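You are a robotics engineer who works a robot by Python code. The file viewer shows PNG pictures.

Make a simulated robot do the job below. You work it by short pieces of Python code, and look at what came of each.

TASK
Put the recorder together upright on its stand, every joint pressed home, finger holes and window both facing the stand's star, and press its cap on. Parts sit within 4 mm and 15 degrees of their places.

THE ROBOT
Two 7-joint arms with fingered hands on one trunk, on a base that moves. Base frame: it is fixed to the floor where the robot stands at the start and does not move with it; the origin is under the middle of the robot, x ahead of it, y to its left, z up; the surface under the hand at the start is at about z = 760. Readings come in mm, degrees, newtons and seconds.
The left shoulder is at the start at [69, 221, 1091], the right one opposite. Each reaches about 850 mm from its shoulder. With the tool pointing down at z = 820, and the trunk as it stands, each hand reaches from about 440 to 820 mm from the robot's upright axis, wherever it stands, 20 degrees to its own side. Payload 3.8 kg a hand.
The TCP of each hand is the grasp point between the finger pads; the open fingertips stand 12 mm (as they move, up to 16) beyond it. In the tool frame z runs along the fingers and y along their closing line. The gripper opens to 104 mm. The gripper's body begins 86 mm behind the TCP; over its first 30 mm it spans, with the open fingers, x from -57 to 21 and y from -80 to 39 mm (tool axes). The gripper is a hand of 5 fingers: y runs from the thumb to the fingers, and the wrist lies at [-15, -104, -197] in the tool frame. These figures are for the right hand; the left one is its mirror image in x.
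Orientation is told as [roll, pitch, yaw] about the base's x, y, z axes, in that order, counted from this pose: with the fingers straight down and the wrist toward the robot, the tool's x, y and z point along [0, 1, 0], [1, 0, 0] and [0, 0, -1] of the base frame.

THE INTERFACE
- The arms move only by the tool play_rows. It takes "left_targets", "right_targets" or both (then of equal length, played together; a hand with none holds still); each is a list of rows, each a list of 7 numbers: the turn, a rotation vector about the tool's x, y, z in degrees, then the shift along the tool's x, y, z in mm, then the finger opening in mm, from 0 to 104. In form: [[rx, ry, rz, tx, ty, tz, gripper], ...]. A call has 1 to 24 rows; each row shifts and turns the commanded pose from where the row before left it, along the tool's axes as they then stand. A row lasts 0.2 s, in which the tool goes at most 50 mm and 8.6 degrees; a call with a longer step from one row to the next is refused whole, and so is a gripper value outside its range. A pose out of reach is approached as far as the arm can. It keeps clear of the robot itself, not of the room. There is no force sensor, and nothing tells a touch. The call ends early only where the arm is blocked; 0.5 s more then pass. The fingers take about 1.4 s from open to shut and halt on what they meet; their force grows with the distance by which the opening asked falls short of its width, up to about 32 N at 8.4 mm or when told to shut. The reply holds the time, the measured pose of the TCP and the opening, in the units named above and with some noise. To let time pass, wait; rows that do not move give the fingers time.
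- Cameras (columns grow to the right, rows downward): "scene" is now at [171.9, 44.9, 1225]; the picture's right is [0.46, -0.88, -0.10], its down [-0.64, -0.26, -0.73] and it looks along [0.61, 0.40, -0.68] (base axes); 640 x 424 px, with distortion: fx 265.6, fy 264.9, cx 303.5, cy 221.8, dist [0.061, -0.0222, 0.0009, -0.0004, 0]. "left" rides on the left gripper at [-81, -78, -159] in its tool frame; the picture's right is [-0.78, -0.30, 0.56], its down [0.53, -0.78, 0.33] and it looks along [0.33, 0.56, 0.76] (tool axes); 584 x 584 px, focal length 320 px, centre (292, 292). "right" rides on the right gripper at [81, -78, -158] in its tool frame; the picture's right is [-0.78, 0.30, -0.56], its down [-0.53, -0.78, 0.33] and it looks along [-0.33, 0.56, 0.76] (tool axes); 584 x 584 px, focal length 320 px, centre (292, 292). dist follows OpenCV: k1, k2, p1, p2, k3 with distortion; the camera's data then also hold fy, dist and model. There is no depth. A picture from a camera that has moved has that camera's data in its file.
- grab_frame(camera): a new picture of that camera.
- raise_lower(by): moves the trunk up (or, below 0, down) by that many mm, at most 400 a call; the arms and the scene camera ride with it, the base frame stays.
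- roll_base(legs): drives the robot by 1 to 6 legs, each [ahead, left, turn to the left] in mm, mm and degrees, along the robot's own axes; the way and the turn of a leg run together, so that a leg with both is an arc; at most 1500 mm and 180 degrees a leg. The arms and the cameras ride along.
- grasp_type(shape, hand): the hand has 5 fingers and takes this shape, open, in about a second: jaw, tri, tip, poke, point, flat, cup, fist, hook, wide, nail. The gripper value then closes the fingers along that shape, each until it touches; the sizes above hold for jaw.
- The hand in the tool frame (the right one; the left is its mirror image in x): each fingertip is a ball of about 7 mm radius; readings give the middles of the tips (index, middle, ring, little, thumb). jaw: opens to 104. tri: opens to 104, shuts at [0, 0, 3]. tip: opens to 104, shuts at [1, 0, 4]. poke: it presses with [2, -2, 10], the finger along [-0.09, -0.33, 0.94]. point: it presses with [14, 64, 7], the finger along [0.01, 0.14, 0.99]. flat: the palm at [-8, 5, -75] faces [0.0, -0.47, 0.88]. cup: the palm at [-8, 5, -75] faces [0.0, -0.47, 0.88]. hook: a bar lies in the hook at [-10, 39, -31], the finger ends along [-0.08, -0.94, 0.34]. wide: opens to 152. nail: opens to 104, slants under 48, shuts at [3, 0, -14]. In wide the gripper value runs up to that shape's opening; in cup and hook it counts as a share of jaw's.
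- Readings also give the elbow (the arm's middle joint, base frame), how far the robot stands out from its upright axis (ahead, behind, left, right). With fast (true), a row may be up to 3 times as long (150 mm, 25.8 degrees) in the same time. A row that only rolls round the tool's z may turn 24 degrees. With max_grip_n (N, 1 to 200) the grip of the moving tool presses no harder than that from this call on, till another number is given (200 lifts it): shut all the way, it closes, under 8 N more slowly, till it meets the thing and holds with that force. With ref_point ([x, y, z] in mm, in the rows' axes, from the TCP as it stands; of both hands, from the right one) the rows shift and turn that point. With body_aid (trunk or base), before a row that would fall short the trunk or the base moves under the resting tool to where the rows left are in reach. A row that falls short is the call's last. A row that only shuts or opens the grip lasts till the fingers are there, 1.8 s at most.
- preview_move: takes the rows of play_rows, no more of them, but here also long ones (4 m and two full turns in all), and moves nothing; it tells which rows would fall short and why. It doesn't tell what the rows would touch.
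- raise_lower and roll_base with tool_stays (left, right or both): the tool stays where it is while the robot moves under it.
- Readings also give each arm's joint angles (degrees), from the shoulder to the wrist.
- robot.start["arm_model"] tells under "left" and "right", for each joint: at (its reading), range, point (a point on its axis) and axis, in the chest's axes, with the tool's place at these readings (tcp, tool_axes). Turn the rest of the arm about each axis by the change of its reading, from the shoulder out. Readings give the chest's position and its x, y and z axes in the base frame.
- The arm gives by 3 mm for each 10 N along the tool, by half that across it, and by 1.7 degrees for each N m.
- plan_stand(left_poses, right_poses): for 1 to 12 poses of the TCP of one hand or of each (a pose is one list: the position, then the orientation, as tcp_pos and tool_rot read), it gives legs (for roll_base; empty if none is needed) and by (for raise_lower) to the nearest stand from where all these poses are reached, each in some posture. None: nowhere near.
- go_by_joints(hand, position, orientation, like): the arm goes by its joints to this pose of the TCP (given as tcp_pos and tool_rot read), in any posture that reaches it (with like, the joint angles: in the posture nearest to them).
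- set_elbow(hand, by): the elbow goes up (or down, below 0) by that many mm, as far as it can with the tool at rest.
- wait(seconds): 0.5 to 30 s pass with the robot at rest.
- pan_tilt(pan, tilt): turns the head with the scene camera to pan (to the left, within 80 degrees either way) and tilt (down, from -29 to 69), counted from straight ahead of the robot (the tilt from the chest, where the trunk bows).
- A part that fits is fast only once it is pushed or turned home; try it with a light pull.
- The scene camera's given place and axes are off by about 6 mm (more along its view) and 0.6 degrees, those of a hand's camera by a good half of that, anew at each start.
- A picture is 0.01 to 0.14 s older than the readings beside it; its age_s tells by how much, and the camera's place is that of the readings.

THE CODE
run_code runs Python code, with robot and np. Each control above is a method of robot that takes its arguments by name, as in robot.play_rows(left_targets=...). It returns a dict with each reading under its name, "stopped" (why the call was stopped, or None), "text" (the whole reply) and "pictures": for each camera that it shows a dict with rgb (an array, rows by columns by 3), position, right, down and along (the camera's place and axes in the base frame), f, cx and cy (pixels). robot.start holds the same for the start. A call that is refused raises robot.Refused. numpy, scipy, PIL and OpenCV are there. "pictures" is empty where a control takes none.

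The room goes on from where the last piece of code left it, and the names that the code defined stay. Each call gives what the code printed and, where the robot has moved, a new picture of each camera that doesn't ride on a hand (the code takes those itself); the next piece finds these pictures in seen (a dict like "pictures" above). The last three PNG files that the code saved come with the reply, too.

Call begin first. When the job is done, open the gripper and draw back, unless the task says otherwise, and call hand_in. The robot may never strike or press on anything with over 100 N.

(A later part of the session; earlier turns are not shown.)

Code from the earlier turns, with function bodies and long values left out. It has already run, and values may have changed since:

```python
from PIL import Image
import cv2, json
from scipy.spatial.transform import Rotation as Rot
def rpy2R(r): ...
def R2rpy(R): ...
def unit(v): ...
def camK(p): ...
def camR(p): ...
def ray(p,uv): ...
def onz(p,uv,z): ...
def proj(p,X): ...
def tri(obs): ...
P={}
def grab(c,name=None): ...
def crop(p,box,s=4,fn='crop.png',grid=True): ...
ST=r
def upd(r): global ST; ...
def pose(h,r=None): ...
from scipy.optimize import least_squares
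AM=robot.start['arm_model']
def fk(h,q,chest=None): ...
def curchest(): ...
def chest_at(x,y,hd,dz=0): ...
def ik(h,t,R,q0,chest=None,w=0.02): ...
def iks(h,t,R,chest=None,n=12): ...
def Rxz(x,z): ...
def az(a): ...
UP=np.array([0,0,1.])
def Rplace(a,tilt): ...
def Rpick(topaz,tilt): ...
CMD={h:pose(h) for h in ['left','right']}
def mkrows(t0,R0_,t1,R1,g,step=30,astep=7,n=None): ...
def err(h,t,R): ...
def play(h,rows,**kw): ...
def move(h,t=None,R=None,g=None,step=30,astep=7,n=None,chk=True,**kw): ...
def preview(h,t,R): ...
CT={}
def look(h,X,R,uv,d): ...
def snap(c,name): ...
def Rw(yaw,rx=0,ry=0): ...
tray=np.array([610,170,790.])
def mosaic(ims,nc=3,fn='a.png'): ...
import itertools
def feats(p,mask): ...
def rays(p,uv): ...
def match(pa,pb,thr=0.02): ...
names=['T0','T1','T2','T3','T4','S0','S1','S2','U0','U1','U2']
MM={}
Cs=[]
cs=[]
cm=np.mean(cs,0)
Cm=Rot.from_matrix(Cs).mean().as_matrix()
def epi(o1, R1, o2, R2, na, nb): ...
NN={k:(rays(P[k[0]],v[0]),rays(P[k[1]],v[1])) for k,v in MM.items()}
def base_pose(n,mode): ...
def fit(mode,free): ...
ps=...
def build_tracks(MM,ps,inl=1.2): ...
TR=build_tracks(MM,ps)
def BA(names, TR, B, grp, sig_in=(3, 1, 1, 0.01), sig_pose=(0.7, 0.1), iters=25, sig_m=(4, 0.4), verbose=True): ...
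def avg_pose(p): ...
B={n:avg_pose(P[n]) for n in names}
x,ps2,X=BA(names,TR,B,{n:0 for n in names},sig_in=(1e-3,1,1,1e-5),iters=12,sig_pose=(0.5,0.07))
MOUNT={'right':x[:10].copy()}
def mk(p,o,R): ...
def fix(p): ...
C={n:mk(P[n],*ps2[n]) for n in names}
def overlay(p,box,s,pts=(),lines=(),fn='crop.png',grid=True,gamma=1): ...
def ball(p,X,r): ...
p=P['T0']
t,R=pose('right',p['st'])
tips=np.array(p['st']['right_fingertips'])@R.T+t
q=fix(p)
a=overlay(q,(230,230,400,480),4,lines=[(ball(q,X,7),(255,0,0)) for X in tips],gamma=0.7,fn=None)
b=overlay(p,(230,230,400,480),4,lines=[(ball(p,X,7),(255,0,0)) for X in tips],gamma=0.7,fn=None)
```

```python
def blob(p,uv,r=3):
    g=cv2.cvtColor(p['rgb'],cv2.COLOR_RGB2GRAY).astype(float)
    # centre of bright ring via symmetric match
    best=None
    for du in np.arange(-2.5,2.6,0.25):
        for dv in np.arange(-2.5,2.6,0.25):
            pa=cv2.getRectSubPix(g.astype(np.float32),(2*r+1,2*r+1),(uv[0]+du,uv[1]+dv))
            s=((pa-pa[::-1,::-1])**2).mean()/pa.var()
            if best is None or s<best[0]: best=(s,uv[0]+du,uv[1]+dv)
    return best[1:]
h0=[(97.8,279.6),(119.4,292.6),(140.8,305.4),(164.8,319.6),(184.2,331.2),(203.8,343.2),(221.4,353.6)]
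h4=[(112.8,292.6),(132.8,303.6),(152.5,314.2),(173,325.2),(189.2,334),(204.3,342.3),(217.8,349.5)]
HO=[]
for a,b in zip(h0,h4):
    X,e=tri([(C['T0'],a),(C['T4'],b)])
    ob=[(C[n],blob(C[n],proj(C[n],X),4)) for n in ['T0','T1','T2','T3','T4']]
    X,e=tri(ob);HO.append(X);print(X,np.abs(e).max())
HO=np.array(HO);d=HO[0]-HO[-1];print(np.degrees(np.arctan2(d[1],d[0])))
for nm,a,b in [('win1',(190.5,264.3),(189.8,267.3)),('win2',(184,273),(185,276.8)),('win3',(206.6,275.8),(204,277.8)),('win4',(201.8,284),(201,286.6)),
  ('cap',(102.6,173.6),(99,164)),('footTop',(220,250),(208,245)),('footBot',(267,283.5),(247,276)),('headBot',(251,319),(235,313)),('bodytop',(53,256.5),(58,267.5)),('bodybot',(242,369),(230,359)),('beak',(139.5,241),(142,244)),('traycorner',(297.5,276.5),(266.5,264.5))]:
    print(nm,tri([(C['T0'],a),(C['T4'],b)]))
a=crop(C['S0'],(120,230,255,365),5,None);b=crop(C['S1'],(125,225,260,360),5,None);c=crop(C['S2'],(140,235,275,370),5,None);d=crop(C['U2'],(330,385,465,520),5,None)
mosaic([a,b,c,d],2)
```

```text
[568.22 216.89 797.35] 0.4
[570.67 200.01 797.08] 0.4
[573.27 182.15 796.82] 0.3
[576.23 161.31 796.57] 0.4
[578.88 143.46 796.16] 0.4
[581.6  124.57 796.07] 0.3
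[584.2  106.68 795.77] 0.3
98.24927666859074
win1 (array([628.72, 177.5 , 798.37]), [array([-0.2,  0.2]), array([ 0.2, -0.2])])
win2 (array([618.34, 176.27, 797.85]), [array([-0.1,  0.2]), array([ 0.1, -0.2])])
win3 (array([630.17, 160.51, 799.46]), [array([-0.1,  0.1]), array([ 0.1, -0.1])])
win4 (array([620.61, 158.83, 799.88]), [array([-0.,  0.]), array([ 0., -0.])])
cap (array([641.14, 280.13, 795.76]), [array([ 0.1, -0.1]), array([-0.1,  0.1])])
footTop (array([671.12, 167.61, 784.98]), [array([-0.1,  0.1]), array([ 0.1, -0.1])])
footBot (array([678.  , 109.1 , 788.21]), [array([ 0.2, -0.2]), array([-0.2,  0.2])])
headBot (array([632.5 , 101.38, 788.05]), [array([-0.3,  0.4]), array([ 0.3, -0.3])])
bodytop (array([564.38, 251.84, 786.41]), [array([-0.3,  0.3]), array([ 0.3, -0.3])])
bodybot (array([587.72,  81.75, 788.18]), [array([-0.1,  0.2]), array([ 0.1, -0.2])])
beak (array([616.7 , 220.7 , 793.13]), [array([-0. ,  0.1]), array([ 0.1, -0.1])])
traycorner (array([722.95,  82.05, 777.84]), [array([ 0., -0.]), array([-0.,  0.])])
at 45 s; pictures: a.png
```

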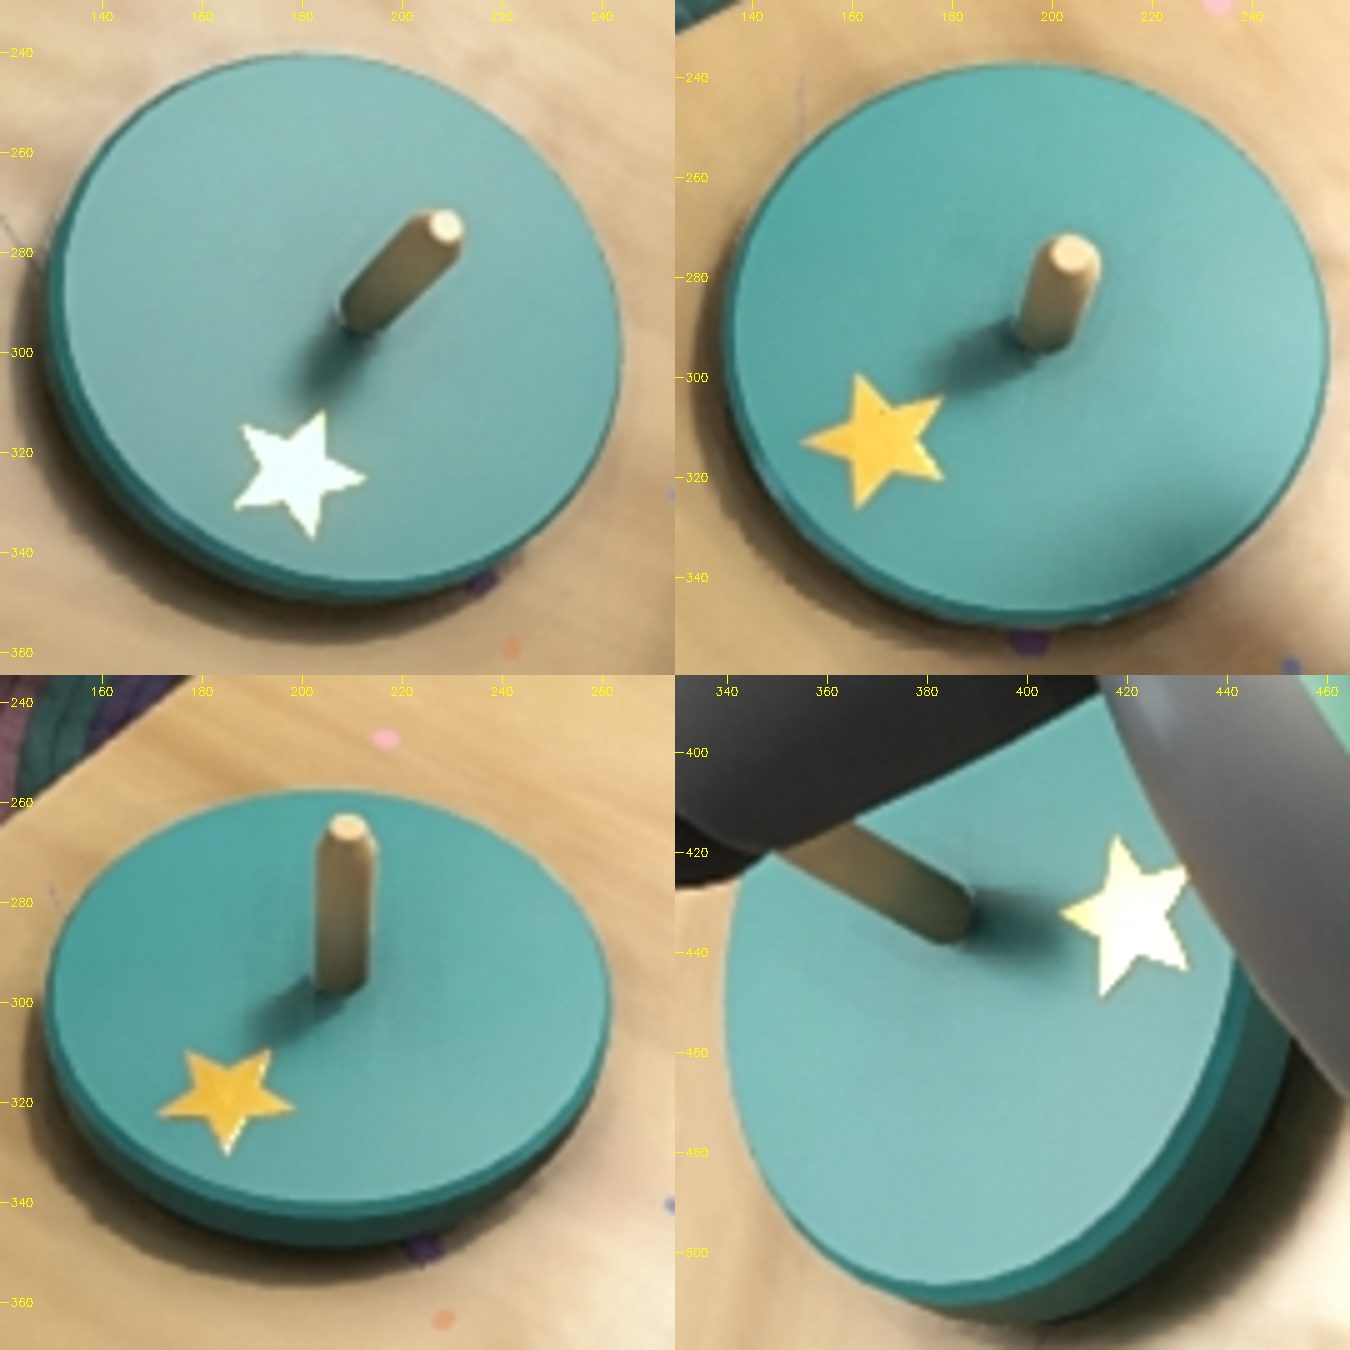

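```python
PEG,e=tri([(C['S0'],(208.6,274.9)),(C['S1'],(203.7,275.6)),(C['S2'],(208.9,265.1))]);print('peg',PEG,e)
STAR,e=tri([(C['S0'],(179,324)),(C['S1'],(165,312.7)),(C['S2'],(184.8,318.6)),(C['U2'],(421.5,433))]);print('star',STAR,e)
print(tri([(C['S0'],(192.4,291.8)),(C['S1'],(198.6,289.8)),(C['S2'],(207.9,294.3)),(C['U2'],(384,431.5))]))
d=PEG-STAR;SAZ=np.degrees(np.arctan2(d[1],d[0]));print(SAZ,np.linalg.norm(d[:2]))
def rect(p,O,ax,s0,s1,w=25,k=8,gamma=0.7,label=''):
    O=np.array(O,float);ax=unit(ax);v=O-p['position'];side=unit(np.cross(ax,v))
    S,W=np.meshgrid(np.arange(s0,s1,1/k),np.arange(-w,w,1/k))
    X=O+S[...,None]*ax+W[...,None]*side
    c=(X-p['position'])@camR(p);u=c[...,:2]/c[...,2:]
    if 'dist' in p:
        r2=(u**2).sum(-1,keepdims=True);u=u*(1+p['dist'][0]*r2+p['dist'][1]*r2**2)
    mx=(u[...,0]*p['f']+p['cx']).astype(np.float32);my=(u[...,1]*p.get('fy',p['f'])+p['cy']).astype(np.float32)
    a=cv2.remap((255*(p['rgb']/255.)**gamma).astype(np.uint8),mx,my,cv2.INTER_CUBIC)
    for s in range(int(np.ceil(s0/5))*5,int(s1),5):
        X_=int((s-s0)*k);cv2.line(a,(X_,0),(X_,10 if s%10==0 else 5),(255,255,0),1)
        if s%10==0: cv2.putText(a,str(s),(X_-10,22),0,0.4,(255,255,0),1)
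    for s in range(-(int(w)//5)*5,int(w),5):
        Y=int((s+w)*k);cv2.line(a,(0,Y),(8,Y),(255,255,0),1);cv2.putText(a,str(s),(10,Y+4),0,0.35,(255,255,0),1)
    a[int(w*k),::4]=(0,255,0)
    cv2.putText(a,label+' view.ax=%.2f side=%s'%(unit(v)@ax,np.round(side,2)),(40,a.shape[0]-6),0,0.45,(0,255,255),1)
    return a
AX=az(98.25)
Image.fromarray(np.vstack([rect(C[n],[587.3,82,786],AX,-10,185,20,7,label=n) for n in ['T0','T1','T2','T3']])).save('a.png')
Image.fromarray(np.vstack([rect(C[n],[632.7,101.4,786],AX,-10,135,24,7,label=n) for n in ['T0','T1','T2','T3']])).save('b.png')
mosaic([rect(C[n],[678.7,109,786],AX,-10,75,24,8,label=n) for n in ['T0','T1','T2','T3','T4','S1']],2,'c.png')
```

```text
peg [534.8  428.72 817.06] [array([-0. ,  0.1]), array([-0. , -0.1]), array([ 0., -0.])]
star [499.95 418.35 776.  ] [array([-0.4,  0.2]), array([ 0.3, -0. ]), array([-0.1, -0.1]), array([-0.1, -0.2])]
(array([534.15, 428.45, 776.13]), [array([ 0.7, -0.5]), array([-0.1,  0.3]), array([-0.4,  0. ]), array([0.3, 0.4])])
16.575235356056197 36.35898867087561
at 45 s; pictures: a.png, b.png, c.png
```

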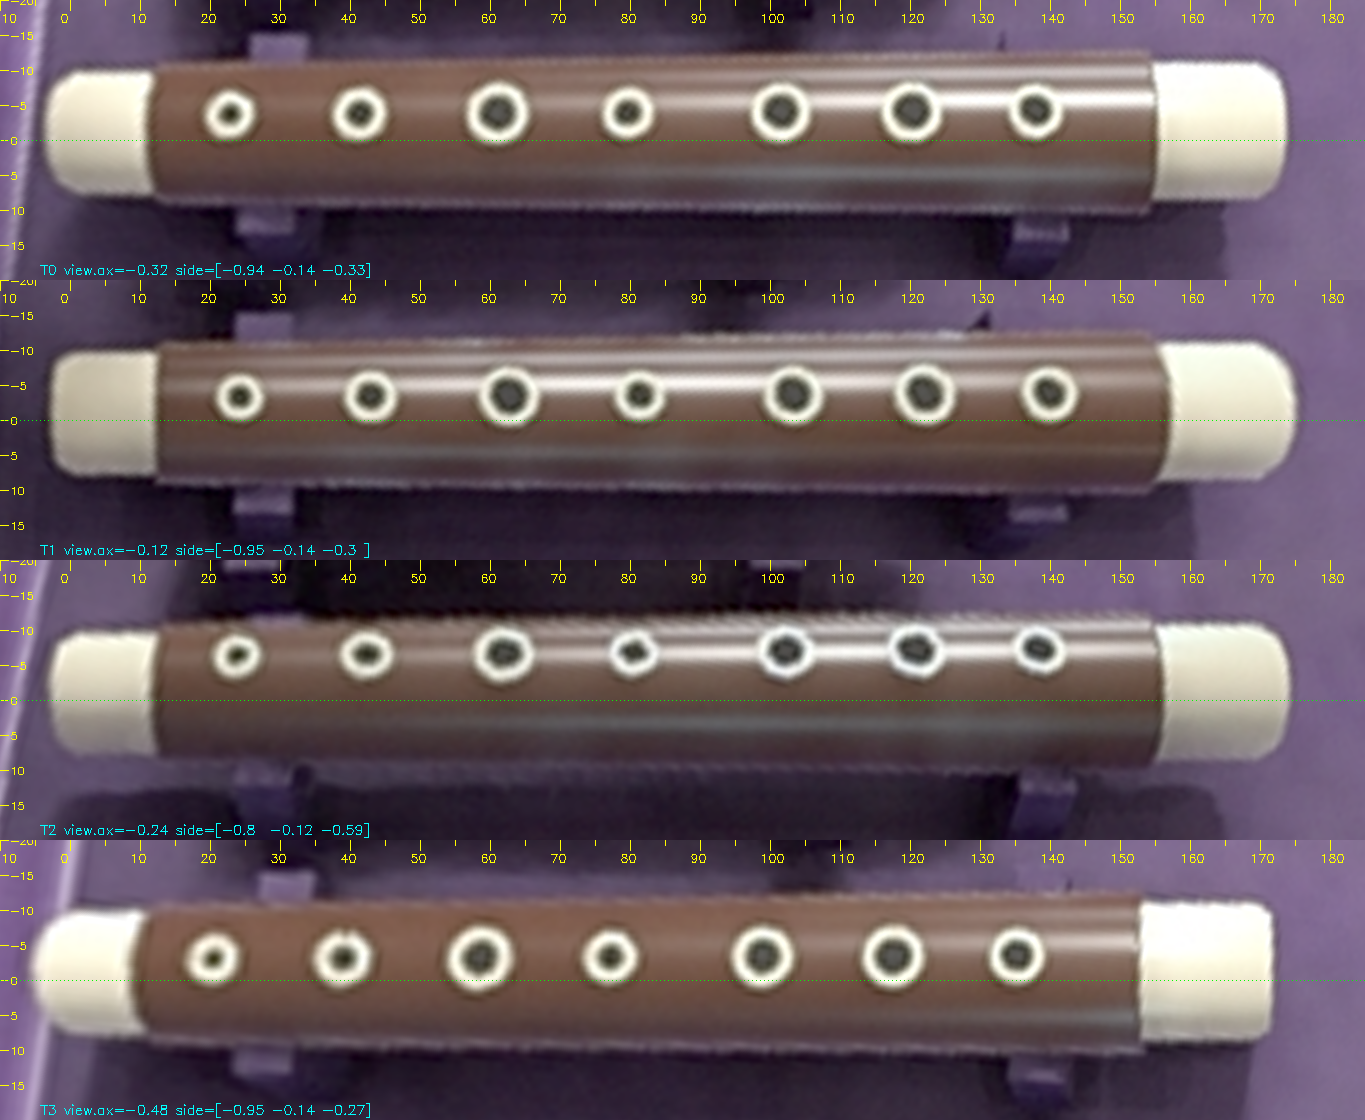

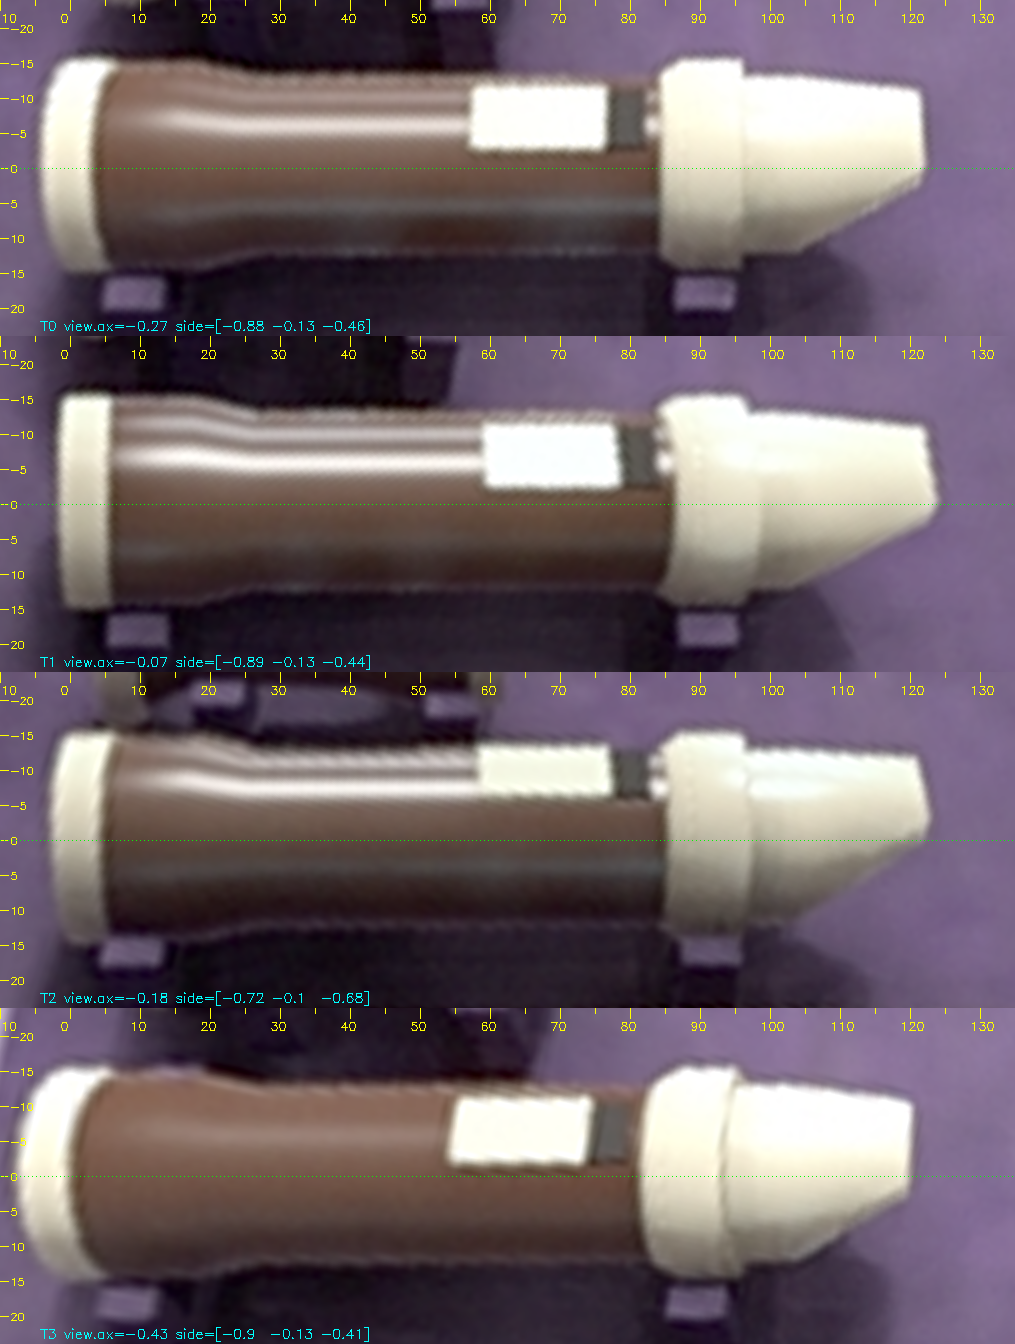

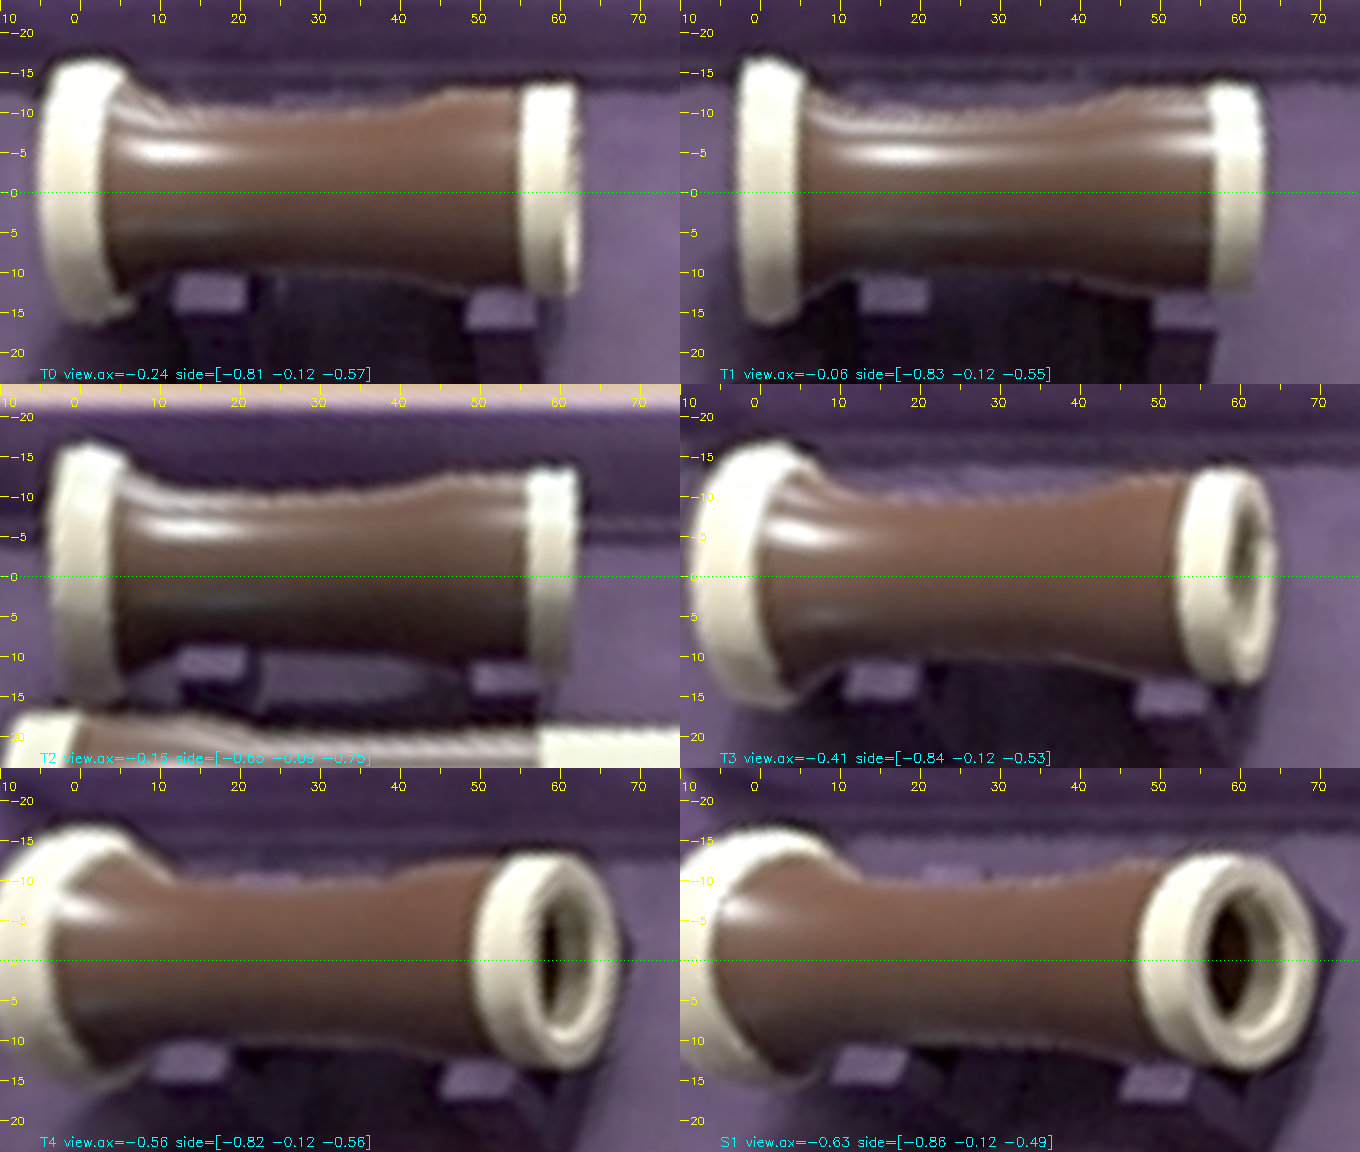

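```python
move('right',[520,380,940],Rplace(17,35))
move('right',[600,200,940],Rpick(98.25,20))
print(ST['right_joint angles'])
r=upd(robot.grasp_type(shape='tri',hand='right')); print(r['right_grip_width'],r['right_fingertips'])
ims=[]
for g in [60,40,30,20]:
    move('right',g=g); p=snap('right','tri%d'%g); print(g,ST['right_grip_width'],ST['right_fingertips']); ims.append(p['rgb'])
mosaic(ims,2)
print(err('right',*CMD['right']))
```

```text
[62.8, 40.0, -28.1, 95.9, 30.8, -90.9, 6.4]
102.3 [[7.7, 57.8, 3.0], [-9.1, 58.9, 4.3], [-24.9, -7.1, -52.1], [-35.8, -8.9, -54.7], [-0.3, -59.1, 1.5]]
60 61.2 [[8.7, 37.4, 4.2], [-8.5, 38.3, 3.6], [-25.0, -7.2, -55.0], [-36.5, -8.2, -62.1], [0.0, -37.9, 2.9]]
40 40.5 [[8.3, 27.1, 3.8], [-8.6, 27.4, 3.6], [-24.9, -9.0, -54.7], [-36.5, -8.2, -62.1], [0.7, -28.4, 3.0]]
30 28.9 [[8.1, 22.3, 4.2], [-8.5, 21.3, 4.3], [-25.4, -7.3, -55.0], [-36.8, -7.4, -63.0], [-0.1, -22.9, 2.6]]
20 19.7 [[8.6, 16.7, 3.3], [-9.2, 17.1, 3.7], [-25.4, -7.3, -55.0], [-35.7, -8.8, -61.7], [0.7, -17.4, 3.2]]
(array([ 1.1, -0.8,  0.6]), array([ 0.14, -0.28, -0.15]))
at 58 s; pictures: scene, a.png
```

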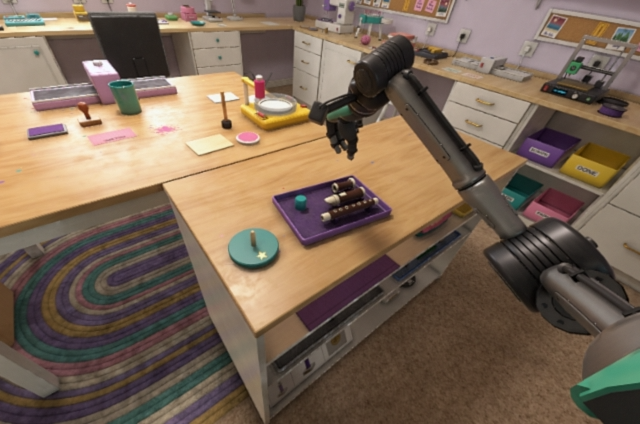

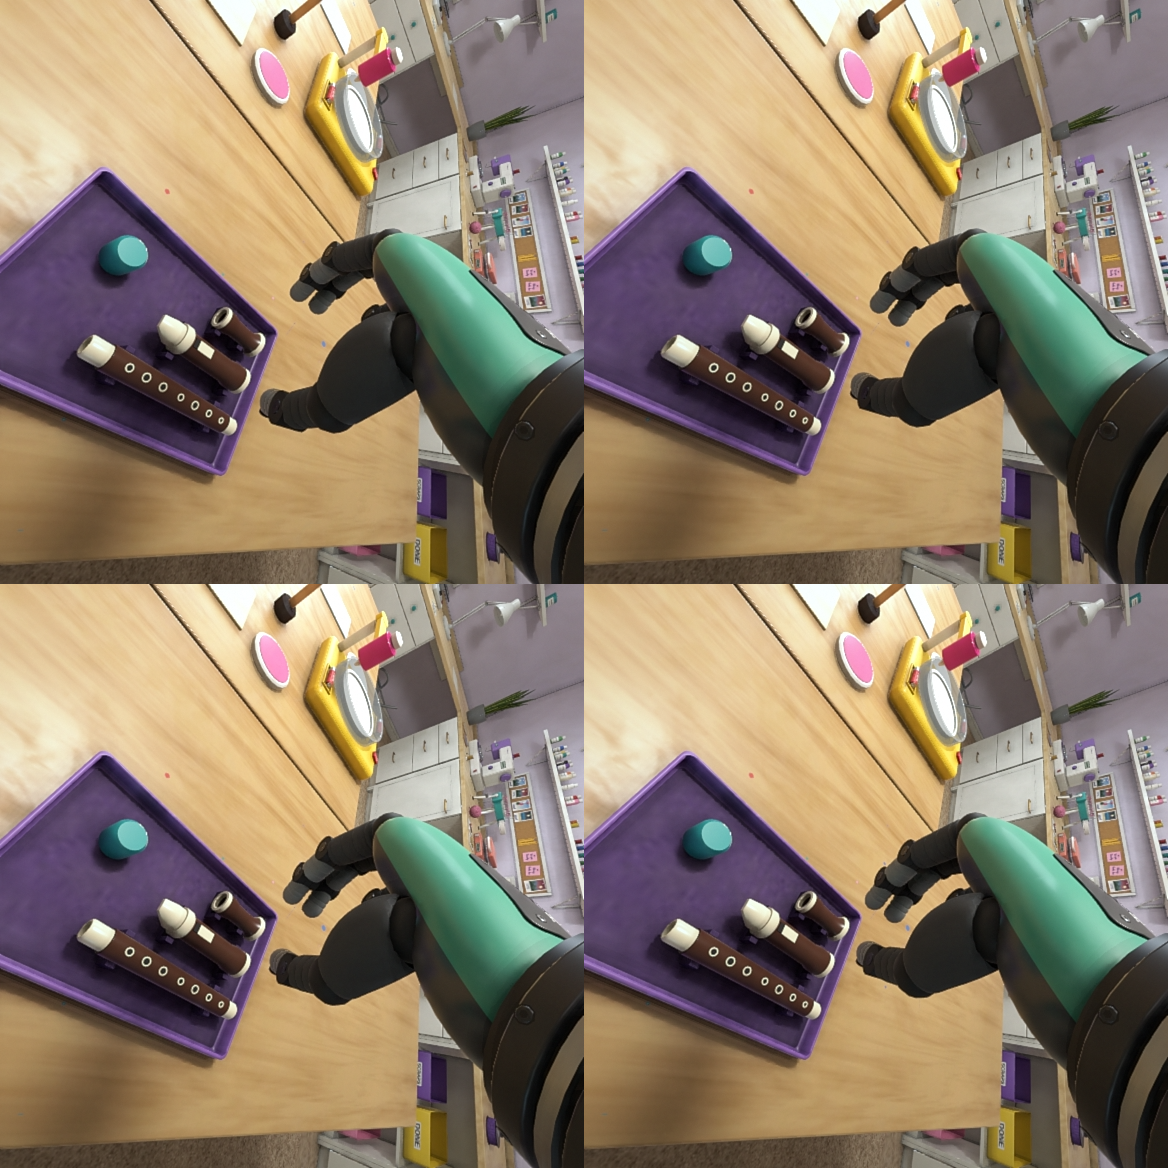

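```python
SC=np.array([534.7,428.7,776.])
def handpts(h):
    s=1 if h=='right' else -1
    pts=[(-15,0,-30,40),(-15,20,-60,40),(-15,-20,-70,40),(-15,-30,-110,48),(-15,-65,-150,45),(-15,-104,-197,50),(81,-78,-158,35),(35,-80,-160,25)]
    a=np.array(pts,float);a[:,0]*=s;return a
def spheres(h,t,R,q=None):
    a=handpts(h);S=np.c_[a[:,:3]@R.T+t,a[:,3]]
    if q is not None:
        J=fk(h,q)[2]
        S=np.vstack([S]+[np.r_[J[3]+(J[5]-J[3])*u,60 if u==0 else 38] for u in np.linspace(0,1,7)]+[np.r_[J[1]+(J[3]-J[1])*u,50] for u in np.linspace(0,1,5)])
    return S
TC=np.array([352,465.]);TU=az(8.6)[:2];TV=az(98.6)[:2]
def tabledist(S):
    u=(S[:,:2]-TC)@TU;v=(S[:,:2]-TC)@TV
    d1=np.linalg.norm(np.c_[np.maximum(-u,0),np.maximum(v,0),np.maximum(S[:,2]-760,0)],axis=1)
    d2=np.linalg.norm(np.c_[np.maximum(430-u,0),np.maximum(S[:,2]-765,0)],axis=1)
    return (np.minimum(d1,d2)-S[:,3]).min()
def recdist(S,top=1110):
    return (np.linalg.norm(np.c_[S[:,:2]-SC[:2],np.maximum(S[:,2]-top,0)],axis=1)-S[:,3]-17).min()
def sdist(A,B): return (np.linalg.norm(A[:,None,:3]-B[None,:,:3],axis=2)-A[:,None,3]-B[None,:,3]).min()
def viewpose(h,X,a,el,d,uv,roll):
    c,Cm_=CT[h]; dirw=-(az(a)*np.cos(np.radians(el))+UP*np.sin(np.radians(el)))
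    v=Cm_@unit([(uv[0]-292)/319.8,(uv[1]-292)/319.8,1])
    Ra=Rxz([-1,0,0],v);Rb=Rxz(UP,dirw)@Rot.from_euler('z',roll,degrees=True).as_matrix()
    R=Rb@Ra.T; return np.array(X)-dirw*d-R@c,R
def planview(X,a,el,d,q0=None,other=None,uvs=((400,220),(330,170),(430,320)),rolls=range(-90,91,30),top=3):
    out=[];rg=np.array(AM['left']['range'])
    if q0 is None: q0=np.array(ST['left_joint angles'])
    for uv in uvs:
        for ro in rolls:
            t,R=viewpose('left',X,a,el,d,uv,ro)
            S=spheres('left',t,R)
            if tabledist(S)<25 or recdist(S)<35: continue
            q,e=ik('left',t,R,q0,w=0.01)
            if e>1: continue
            S=spheres('left',t,R,q); cl=min(tabledist(S),recdist(S),sdist(S,other) if other is not None else 999)
            mg=np.min(np.minimum(q-rg[:,0],rg[:,1]-q))
            out.append(dict(t=t,R=R,q=q,cl=cl,mg=mg,uv=uv,ro=ro))
    out.sort(key=lambda o:-(min(o['cl'],60)+min(o['mg'],30)*2-0.1*np.abs(o['q']-q0).max()))
    return out[:top]
qL=np.array([40,20,0,90,0,0,0.])
oth=spheres('right',SC+[0,0,110],Rplace(16.6,15),ik('right',SC+[0,0,110],Rplace(16.6,15),np.array([19,15,-40,125,-45,-85,130.]))[0])
for a in [130,110,90,70,50]:
    for o in planview(SC+[0,0,60],a,20,200,qL,oth,top=2): print(a,o['uv'],o['ro'],round(o['cl']),round(o['mg']),np.round(o['q']),o['t'],R2rpy(o['R']))
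```

```text
130 (400, 220) 90 50 46 [ 38.  23. -32.  96.  55. -37. -22.] [578.48 514.14 819.72] [  1.08 -34.26 -48.15]
130 (430, 320) 60 43 50 [ 43.  33. -51.  94.  43.  -4.  31.] [575.24 496.92 827.5 ] [-40.19 -41.49 -12.07]
110 (400, 220) 90 45 24 [ 46.   1. -11.  72.  68. -65. -64.] [605.06 494.02 819.72] [  1.08 -34.26 -68.15]
110 (430, 320) 90 39 16 [ 46.  -7.   0.  68.  77. -70. -76.] [599.31 465.64 864.83] [ -1.27 -50.8  -71.22]
90 (400, 220) 90 45 13 [ 77. -10.  21.  18.  48. -82. -96.] [623.16 466.01 819.72] [  1.08 -34.26 -88.15]
90 (400, 220) -90 -25 45 [ 51.  37. -55.  99. -70.  51. -64.] [446.24 446.82 872.46] [176.71  74.2  -95.63]
70 (430, 320) -90 29 43 [ 65.  31. -62.  79. -72.  72. -76.] [475.42 480.28 822.02] [-45.77  88.88  26.44]
70 (400, 220) -90 5 35 [ 60.  28. -53.  76. -61.  80. -82.] [457.77 475.98 872.46] [ 176.71   74.2  -115.63]
50 (400, 220) -90 30 7 [  76.    9.  -59.   34.  -61.  108. -105.] [478.58 499.44 872.46] [ 176.71   74.2  -135.63]
50 (430, 320) -90 35 3 [  64.   -0.  -18.   44.   65. -112.   77.] [496.64 497.44 822.02] [-45.77  88.88   6.44]
at 58 s; pictures: none, as the robot has not moved
```

```python
r=upd(robot.grasp_type(shape='fist',hand='left')); print(r['left_fingertips'],r['left_grip_width'])
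def gojoints(h,t,R,q):
    r=upd(robot.go_by_joints(hand=h,position=np.array(t,float).tolist(),orientation=R2rpy(R).tolist(),like=np.array(q).tolist()))
    if r['stopped']: print('STOPPED',r['stopped']); CMD[h]=pose(h)
    else: CMD[h]=(np.array(t,float),R.copy())
    print(h,err(h,np.array(t),R),r[h+'_joint angles']); return r
t,R=viewpose('left',SC+[0,0,40],130,35,330,(400,220),90)
q,e=ik('left',t,R,np.array([38,23,-32,96,55,-37,-22.]));print(t,q,e)
gojoints('left',t,R,q)
p=snap('left','A0');Image.fromarray(p['rgb']).save('a.png')
```

```text
[[-5.0, -6.6, -54.0], [10.0, -8.0, -56.1], [24.8, -10.0, -60.1], [39.3, -11.0, -61.7], [-21.8, 20.8, -20.1]] 0.0
[508.14 597.97 884.49] [ 40.24  38.4  -26.   116.74  57.38 -62.43  -6.65] 0.0048525540979756174
left (array([ 1.26, -0.07,  0.11]), array([0.05, 0.04, 0.18])) [42.2, 41.7, -29.1, 116.9, 58.7, -59.7, -4.7]
at 63 s; pictures: scene, a.png
```

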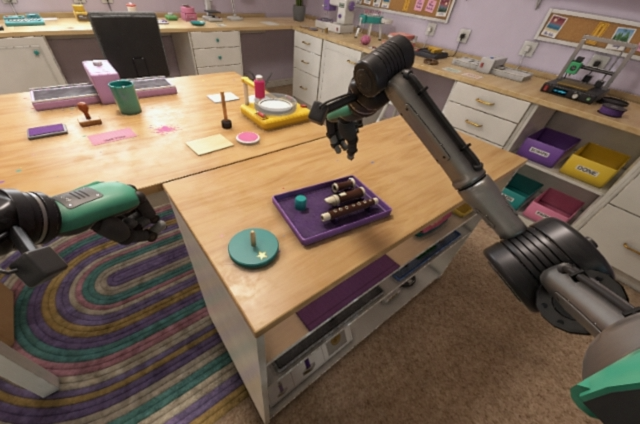

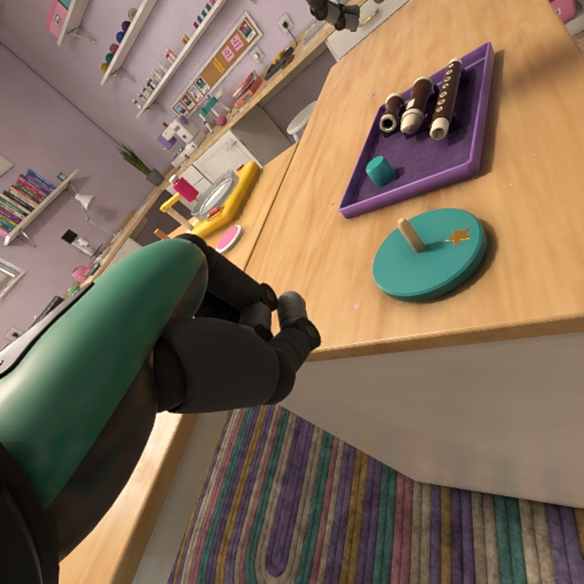

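```python
def pathcheck(h,t1,R1,n=8,rec=True):
    t0,Ra=CMD[h];rv=Rot.from_matrix(Ra.T@R1).as_rotvec();q=np.array(ST[h+'_joint angles'])
    oh='left' if h=='right' else 'right';O=spheres(oh,*pose(oh),np.array(ST[oh+'_joint angles']))
    m=np.array([999,999,999.]);emax=0
    for u in np.linspace(0,1,n+1)[1:]:
        t=t0+(t1-t0)*u;R=Ra@Rot.from_rotvec(rv*u).as_matrix();q,e=ik(h,t,R,q);S=spheres(h,t,R,q);emax=max(e,emax)
        m=np.minimum(m,[tabledist(S),recdist(S),sdist(S,O)])
    return m,emax,q
def lview(X,a,el,d,uv=(400,220),roll=90,name=None,mincl=20):
    t,R=viewpose('left',X,a,el,d,uv,roll)
    m,e,q=pathcheck('left',t,R);pv=preview('left',t,R)
    if m.min()<mincl or 'every row' not in pv['text']: print('skip',a,el,d,m,e,pv['text'][:200]); return None
    move('left',t,R); return snap('left',name)
X=SC+[0,0,30]
ims=[P['A0']['rgb']];lnames=['A0']
for i,v in enumerate([(170,50,300,(400,220),90),(150,45,260,(420,260),60),(130,25,220,(400,220),90),(105,25,220,(400,220),90),(115,45,260,(430,300),100),(140,20,300,(350,170),70),(135,30,280,(430,330),50)]):
    p=lview(X,*v,name='A%d'%(i+1))
    if p is not None: ims.append(p['rgb']);lnames.append('A%d'%(i+1));print(v,ST['left_joint angles'],ST['left_grip_width'])
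mosaic(ims,3)
```

```text
(170, 50, 300, (400, 220), 90) [52.1, 19.3, -47.1, 123.9, 15.2, -105.2, 46.3] 0.0
(150, 45, 260, (420, 260), 60) [34.9, 27.5, -38.1, 122.0, 15.7, -72.2, 53.6] 0.0
(130, 25, 220, (400, 220), 90) [51.7, 38.3, -54.3, 98.4, 54.3, -27.9, -2.4] 0.0
(105, 25, 220, (400, 220), 90) [64.1, 24.0, -53.1, 65.1, 107.9, -48.2, -66.8] 0.0
(115, 45, 260, (430, 300), 100) [75.4, 31.1, -61.8, 82.0, 96.3, -46.5, -43.3] 0.0
(140, 20, 300, (350, 170), 70) [36.7, 55.9, -52.3, 121.0, 33.8, -30.1, 43.0] 0.0
(135, 30, 280, (430, 330), 50) [25.2, 40.4, -35.5, 116.6, 19.0, -24.5, 59.2] 0.0
at 76 s; pictures: scene, a.png
```

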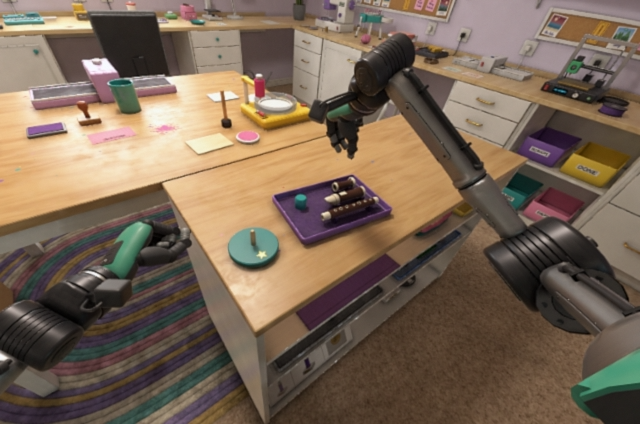

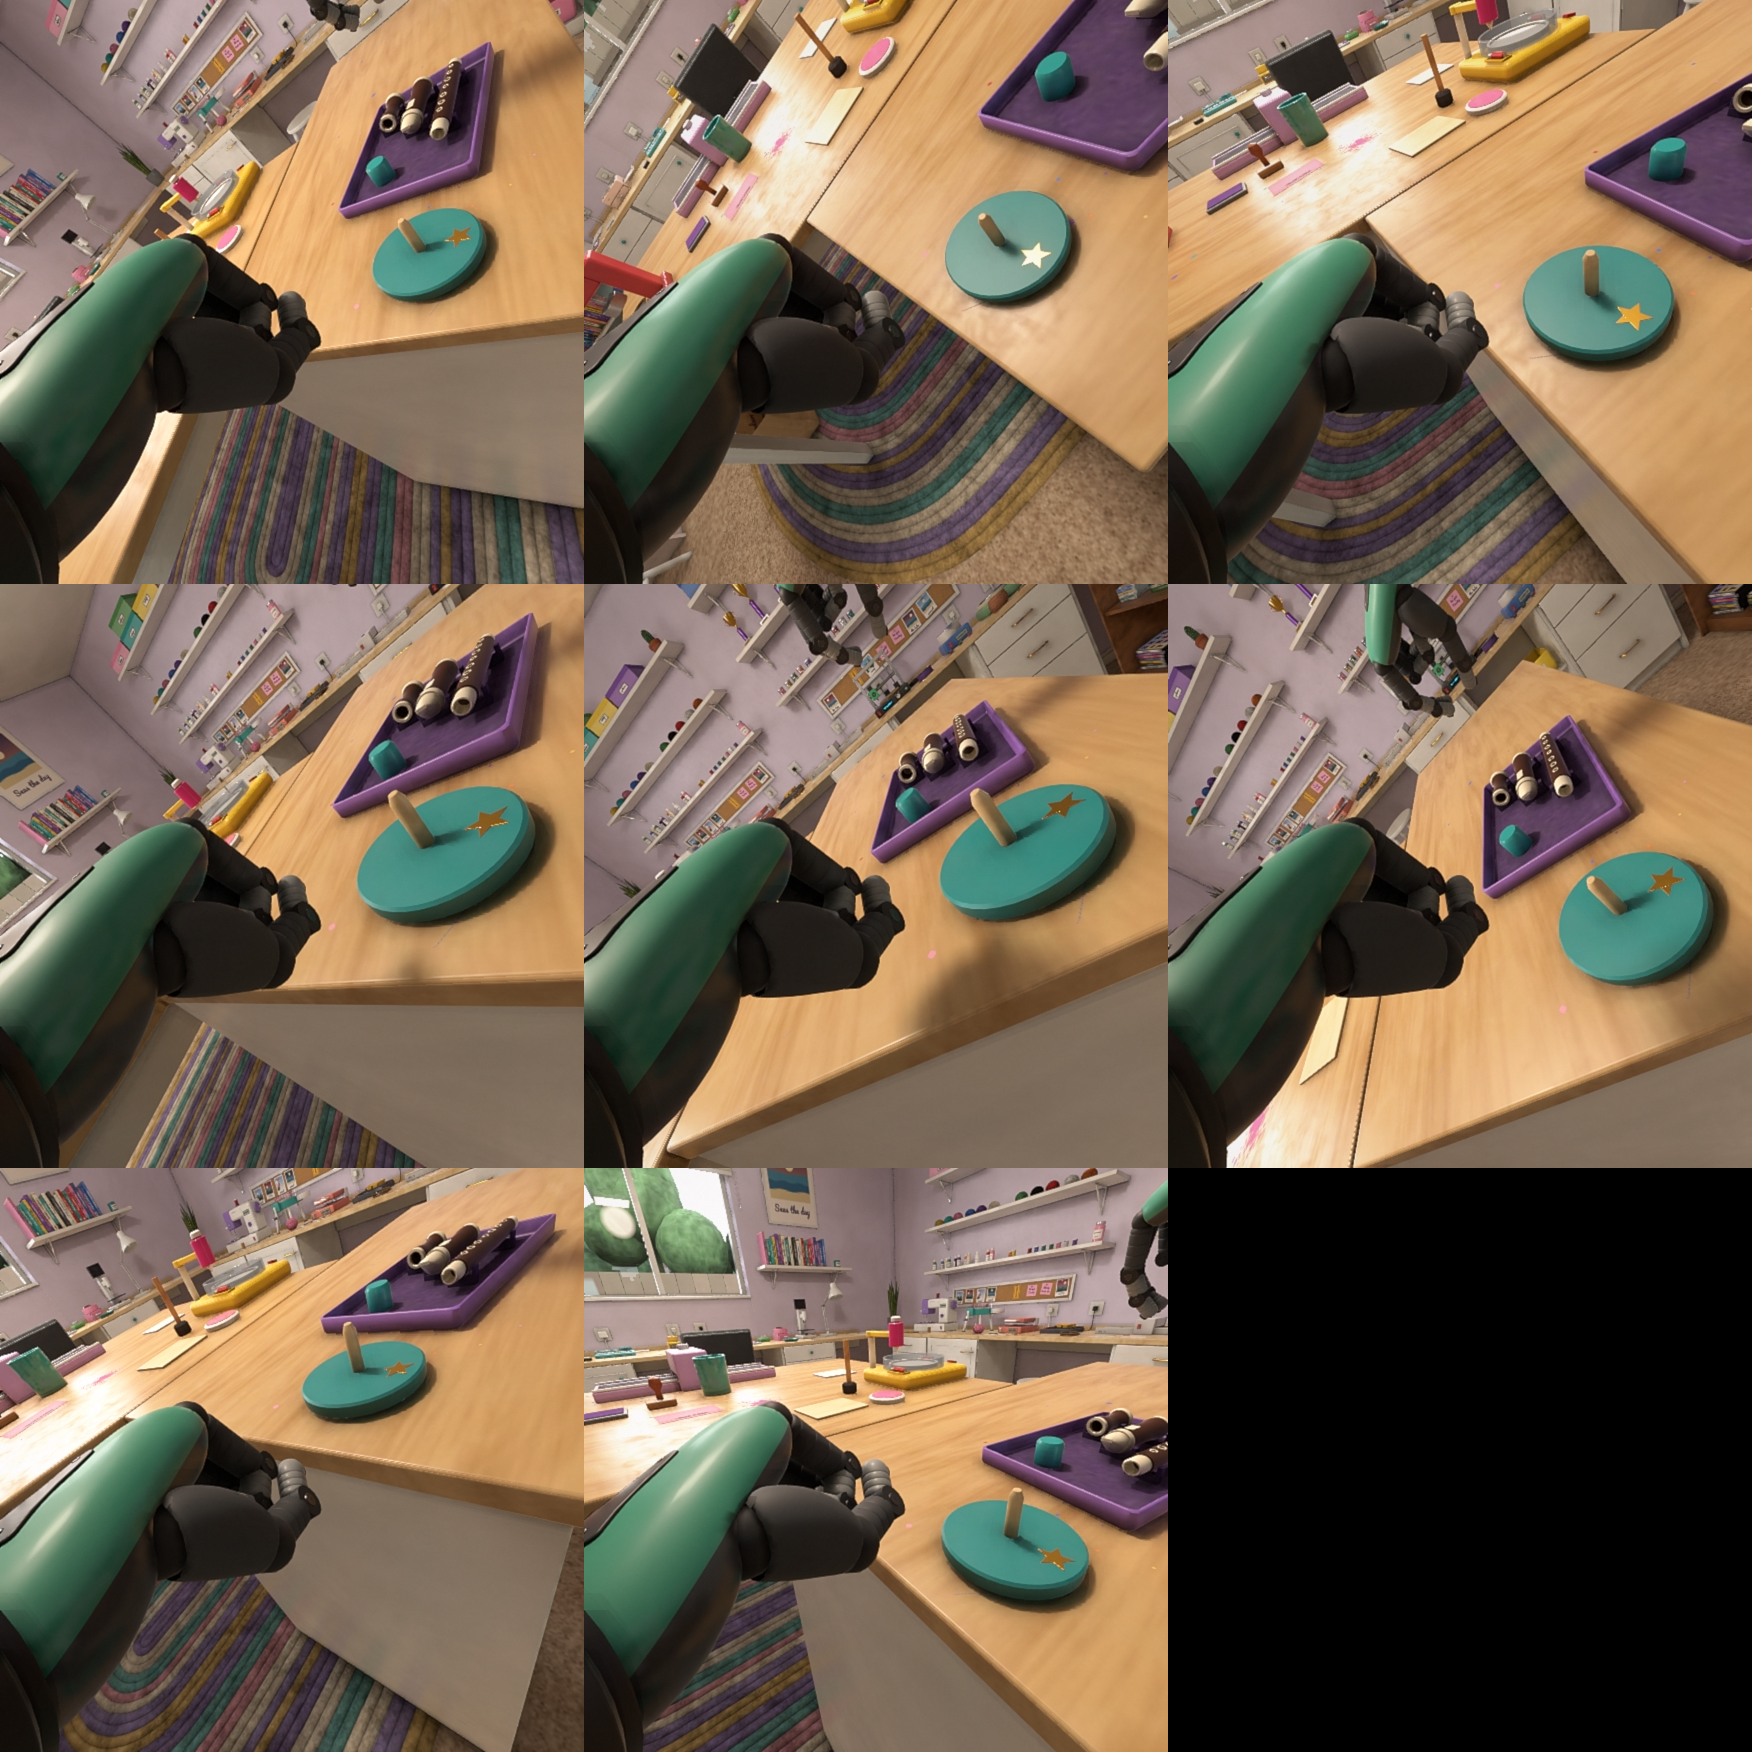

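```python
hmL=np.full((584,584),255,np.uint8)
cv2.fillPoly(hmL,[np.array([(0,320),(130,240),(195,225),(310,285),(328,340),(295,405),(170,425),(90,545),(65,584),(0,584)],np.int32)],0)
Cs=[];cs=[]
for n in lnames:
    t,R=pose('left',P[n]['st']); cs.append(R.T@(P[n]['position']-t)); Cs.append(R.T@camR(P[n])); P[n]['F']=feats(P[n],hmL)
CT['left']=(np.mean(cs,0),Rot.from_matrix(Cs).mean().as_matrix());print(CT['left'][0])
p=snap('scene','SC0');p['F']=feats(p,None)
alln=names+lnames+['SC0']
for a,b in itertools.combinations(alln,2):
    if a in names and b in names: continue
    ua,ub=match(P[a],P[b],0.03)
    if len(ua)>=10: MM[a,b]=(ua,ub)
B={n:avg_pose(P[n]) for n in alln}
ps=dict(B);ps.update(ps2)
grp={n:{'right':0,'left':1,'scene':2}[P[n]['cam']] for n in alln}
for inl in [3,1.2,1.0]:
    TR=build_tracks(MM,ps,inl);print(len(TR))
    x,ps,X=BA(alln,TR,B,grp,sig_in=(1e-3,1,1,1e-5),iters=8,sig_pose=(0.5,0.07),sig_m=(5,0.5))
MOUNT={'right':x[:10].copy(),'left':x[10:20].copy(),'scene':x[20:30].copy()}
C={n:mk(P[n],*ps[n]) for n in alln}
print(tri([(C['S0'],(208.6,274.9)),(C['S1'],(203.7,275.6)),(C['S2'],(208.9,265.1))]))
mosaic([rect(C[n],SC,UP,-10,50,14,8,label=n) for n in lnames+['SC0','S2','S0','U2']],3)
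```

```text
[ -81.38  -79.03 -158.67]
3636
med 0.14244354297883105
 cam 0 [ -4.32   1.35 -10.3   -0.35  -0.18  -0.08  -0.    -0.55  -0.52] -0.0 
   sd [0.24 0.25 0.48 0.03 0.03 0.05 0.   0.07 0.07 0.  ]
 cam 1 [ 1.69 -2.33  7.39 -0.04 -0.12 -0.1   0.   -0.36 -0.47] 0.0 
   sd [0.34 0.37 0.51 0.04 0.04 0.05 0.   0.09 0.1  0.  ]
 cam 2 [-4.3   7.14 -4.47  0.1   0.25  0.4  -0.   -0.08 -0.6 ] -0.0 
   sd [0.75 0.83 0.92 0.08 0.08 0.08 0.   0.23 0.24 0.  ]
 pose rms [0.34 0.3  0.36 0.04 0.05 0.04]
3842
med 0.14572729324390354
 cam 0 [ -4.26   1.36 -10.21  -0.35  -0.17  -0.07   0.    -0.5   -0.51] 0.0 
   sd [0.24 0.25 0.46 0.03 0.03 0.05 0.   0.07 0.07 0.  ]
 cam 1 [ 1.83 -2.57  7.8  -0.05 -0.13 -0.1  -0.   -0.39 -0.47] 0.0 
   sd [0.33 0.35 0.49 0.04 0.04 0.05 0.   0.08 0.09 0.  ]
 cam 2 [-5.06  7.75 -4.41  0.09  0.24  0.41 -0.   -0.35 -0.44] -0.0 
   sd [0.67 0.69 0.88 0.08 0.08 0.08 0.   0.19 0.2  0.  ]
 pose rms [0.3  0.31 0.35 0.04 0.05 0.04]
3832
med 0.1455737937932822
 cam 0 [ -4.26   1.36 -10.13  -0.35  -0.18  -0.07   0.    -0.5   -0.5 ] 0.0 
   sd [0.24 0.25 0.46 0.03 0.03 0.05 0.   0.07 0.07 0.  ]
 cam 1 [ 1.86 -2.63  7.91 -0.05 -0.13 -0.11 -0.   -0.41 -0.48] -0.0 
   sd [0.33 0.35 0.49 0.04 0.04 0.05 0.   0.08 0.09 0.  ]
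 cam 2 [-5.21  7.84 -4.26  0.09  0.24  0.41 -0.   -0.37 -0.42] -0.0 
   sd [0.67 0.69 0.88 0.08 0.08 0.08 0.   0.19 0.2  0.  ]
 pose rms [0.29 0.34 0.35 0.04 0.05 0.04]
(array([534.65, 428.92, 817.51]), [array([0.1, 0.2]), array([ 0. , -0.3]), array([-0. ,  0.1])])
at 77 s; pictures: scene, a.png
```

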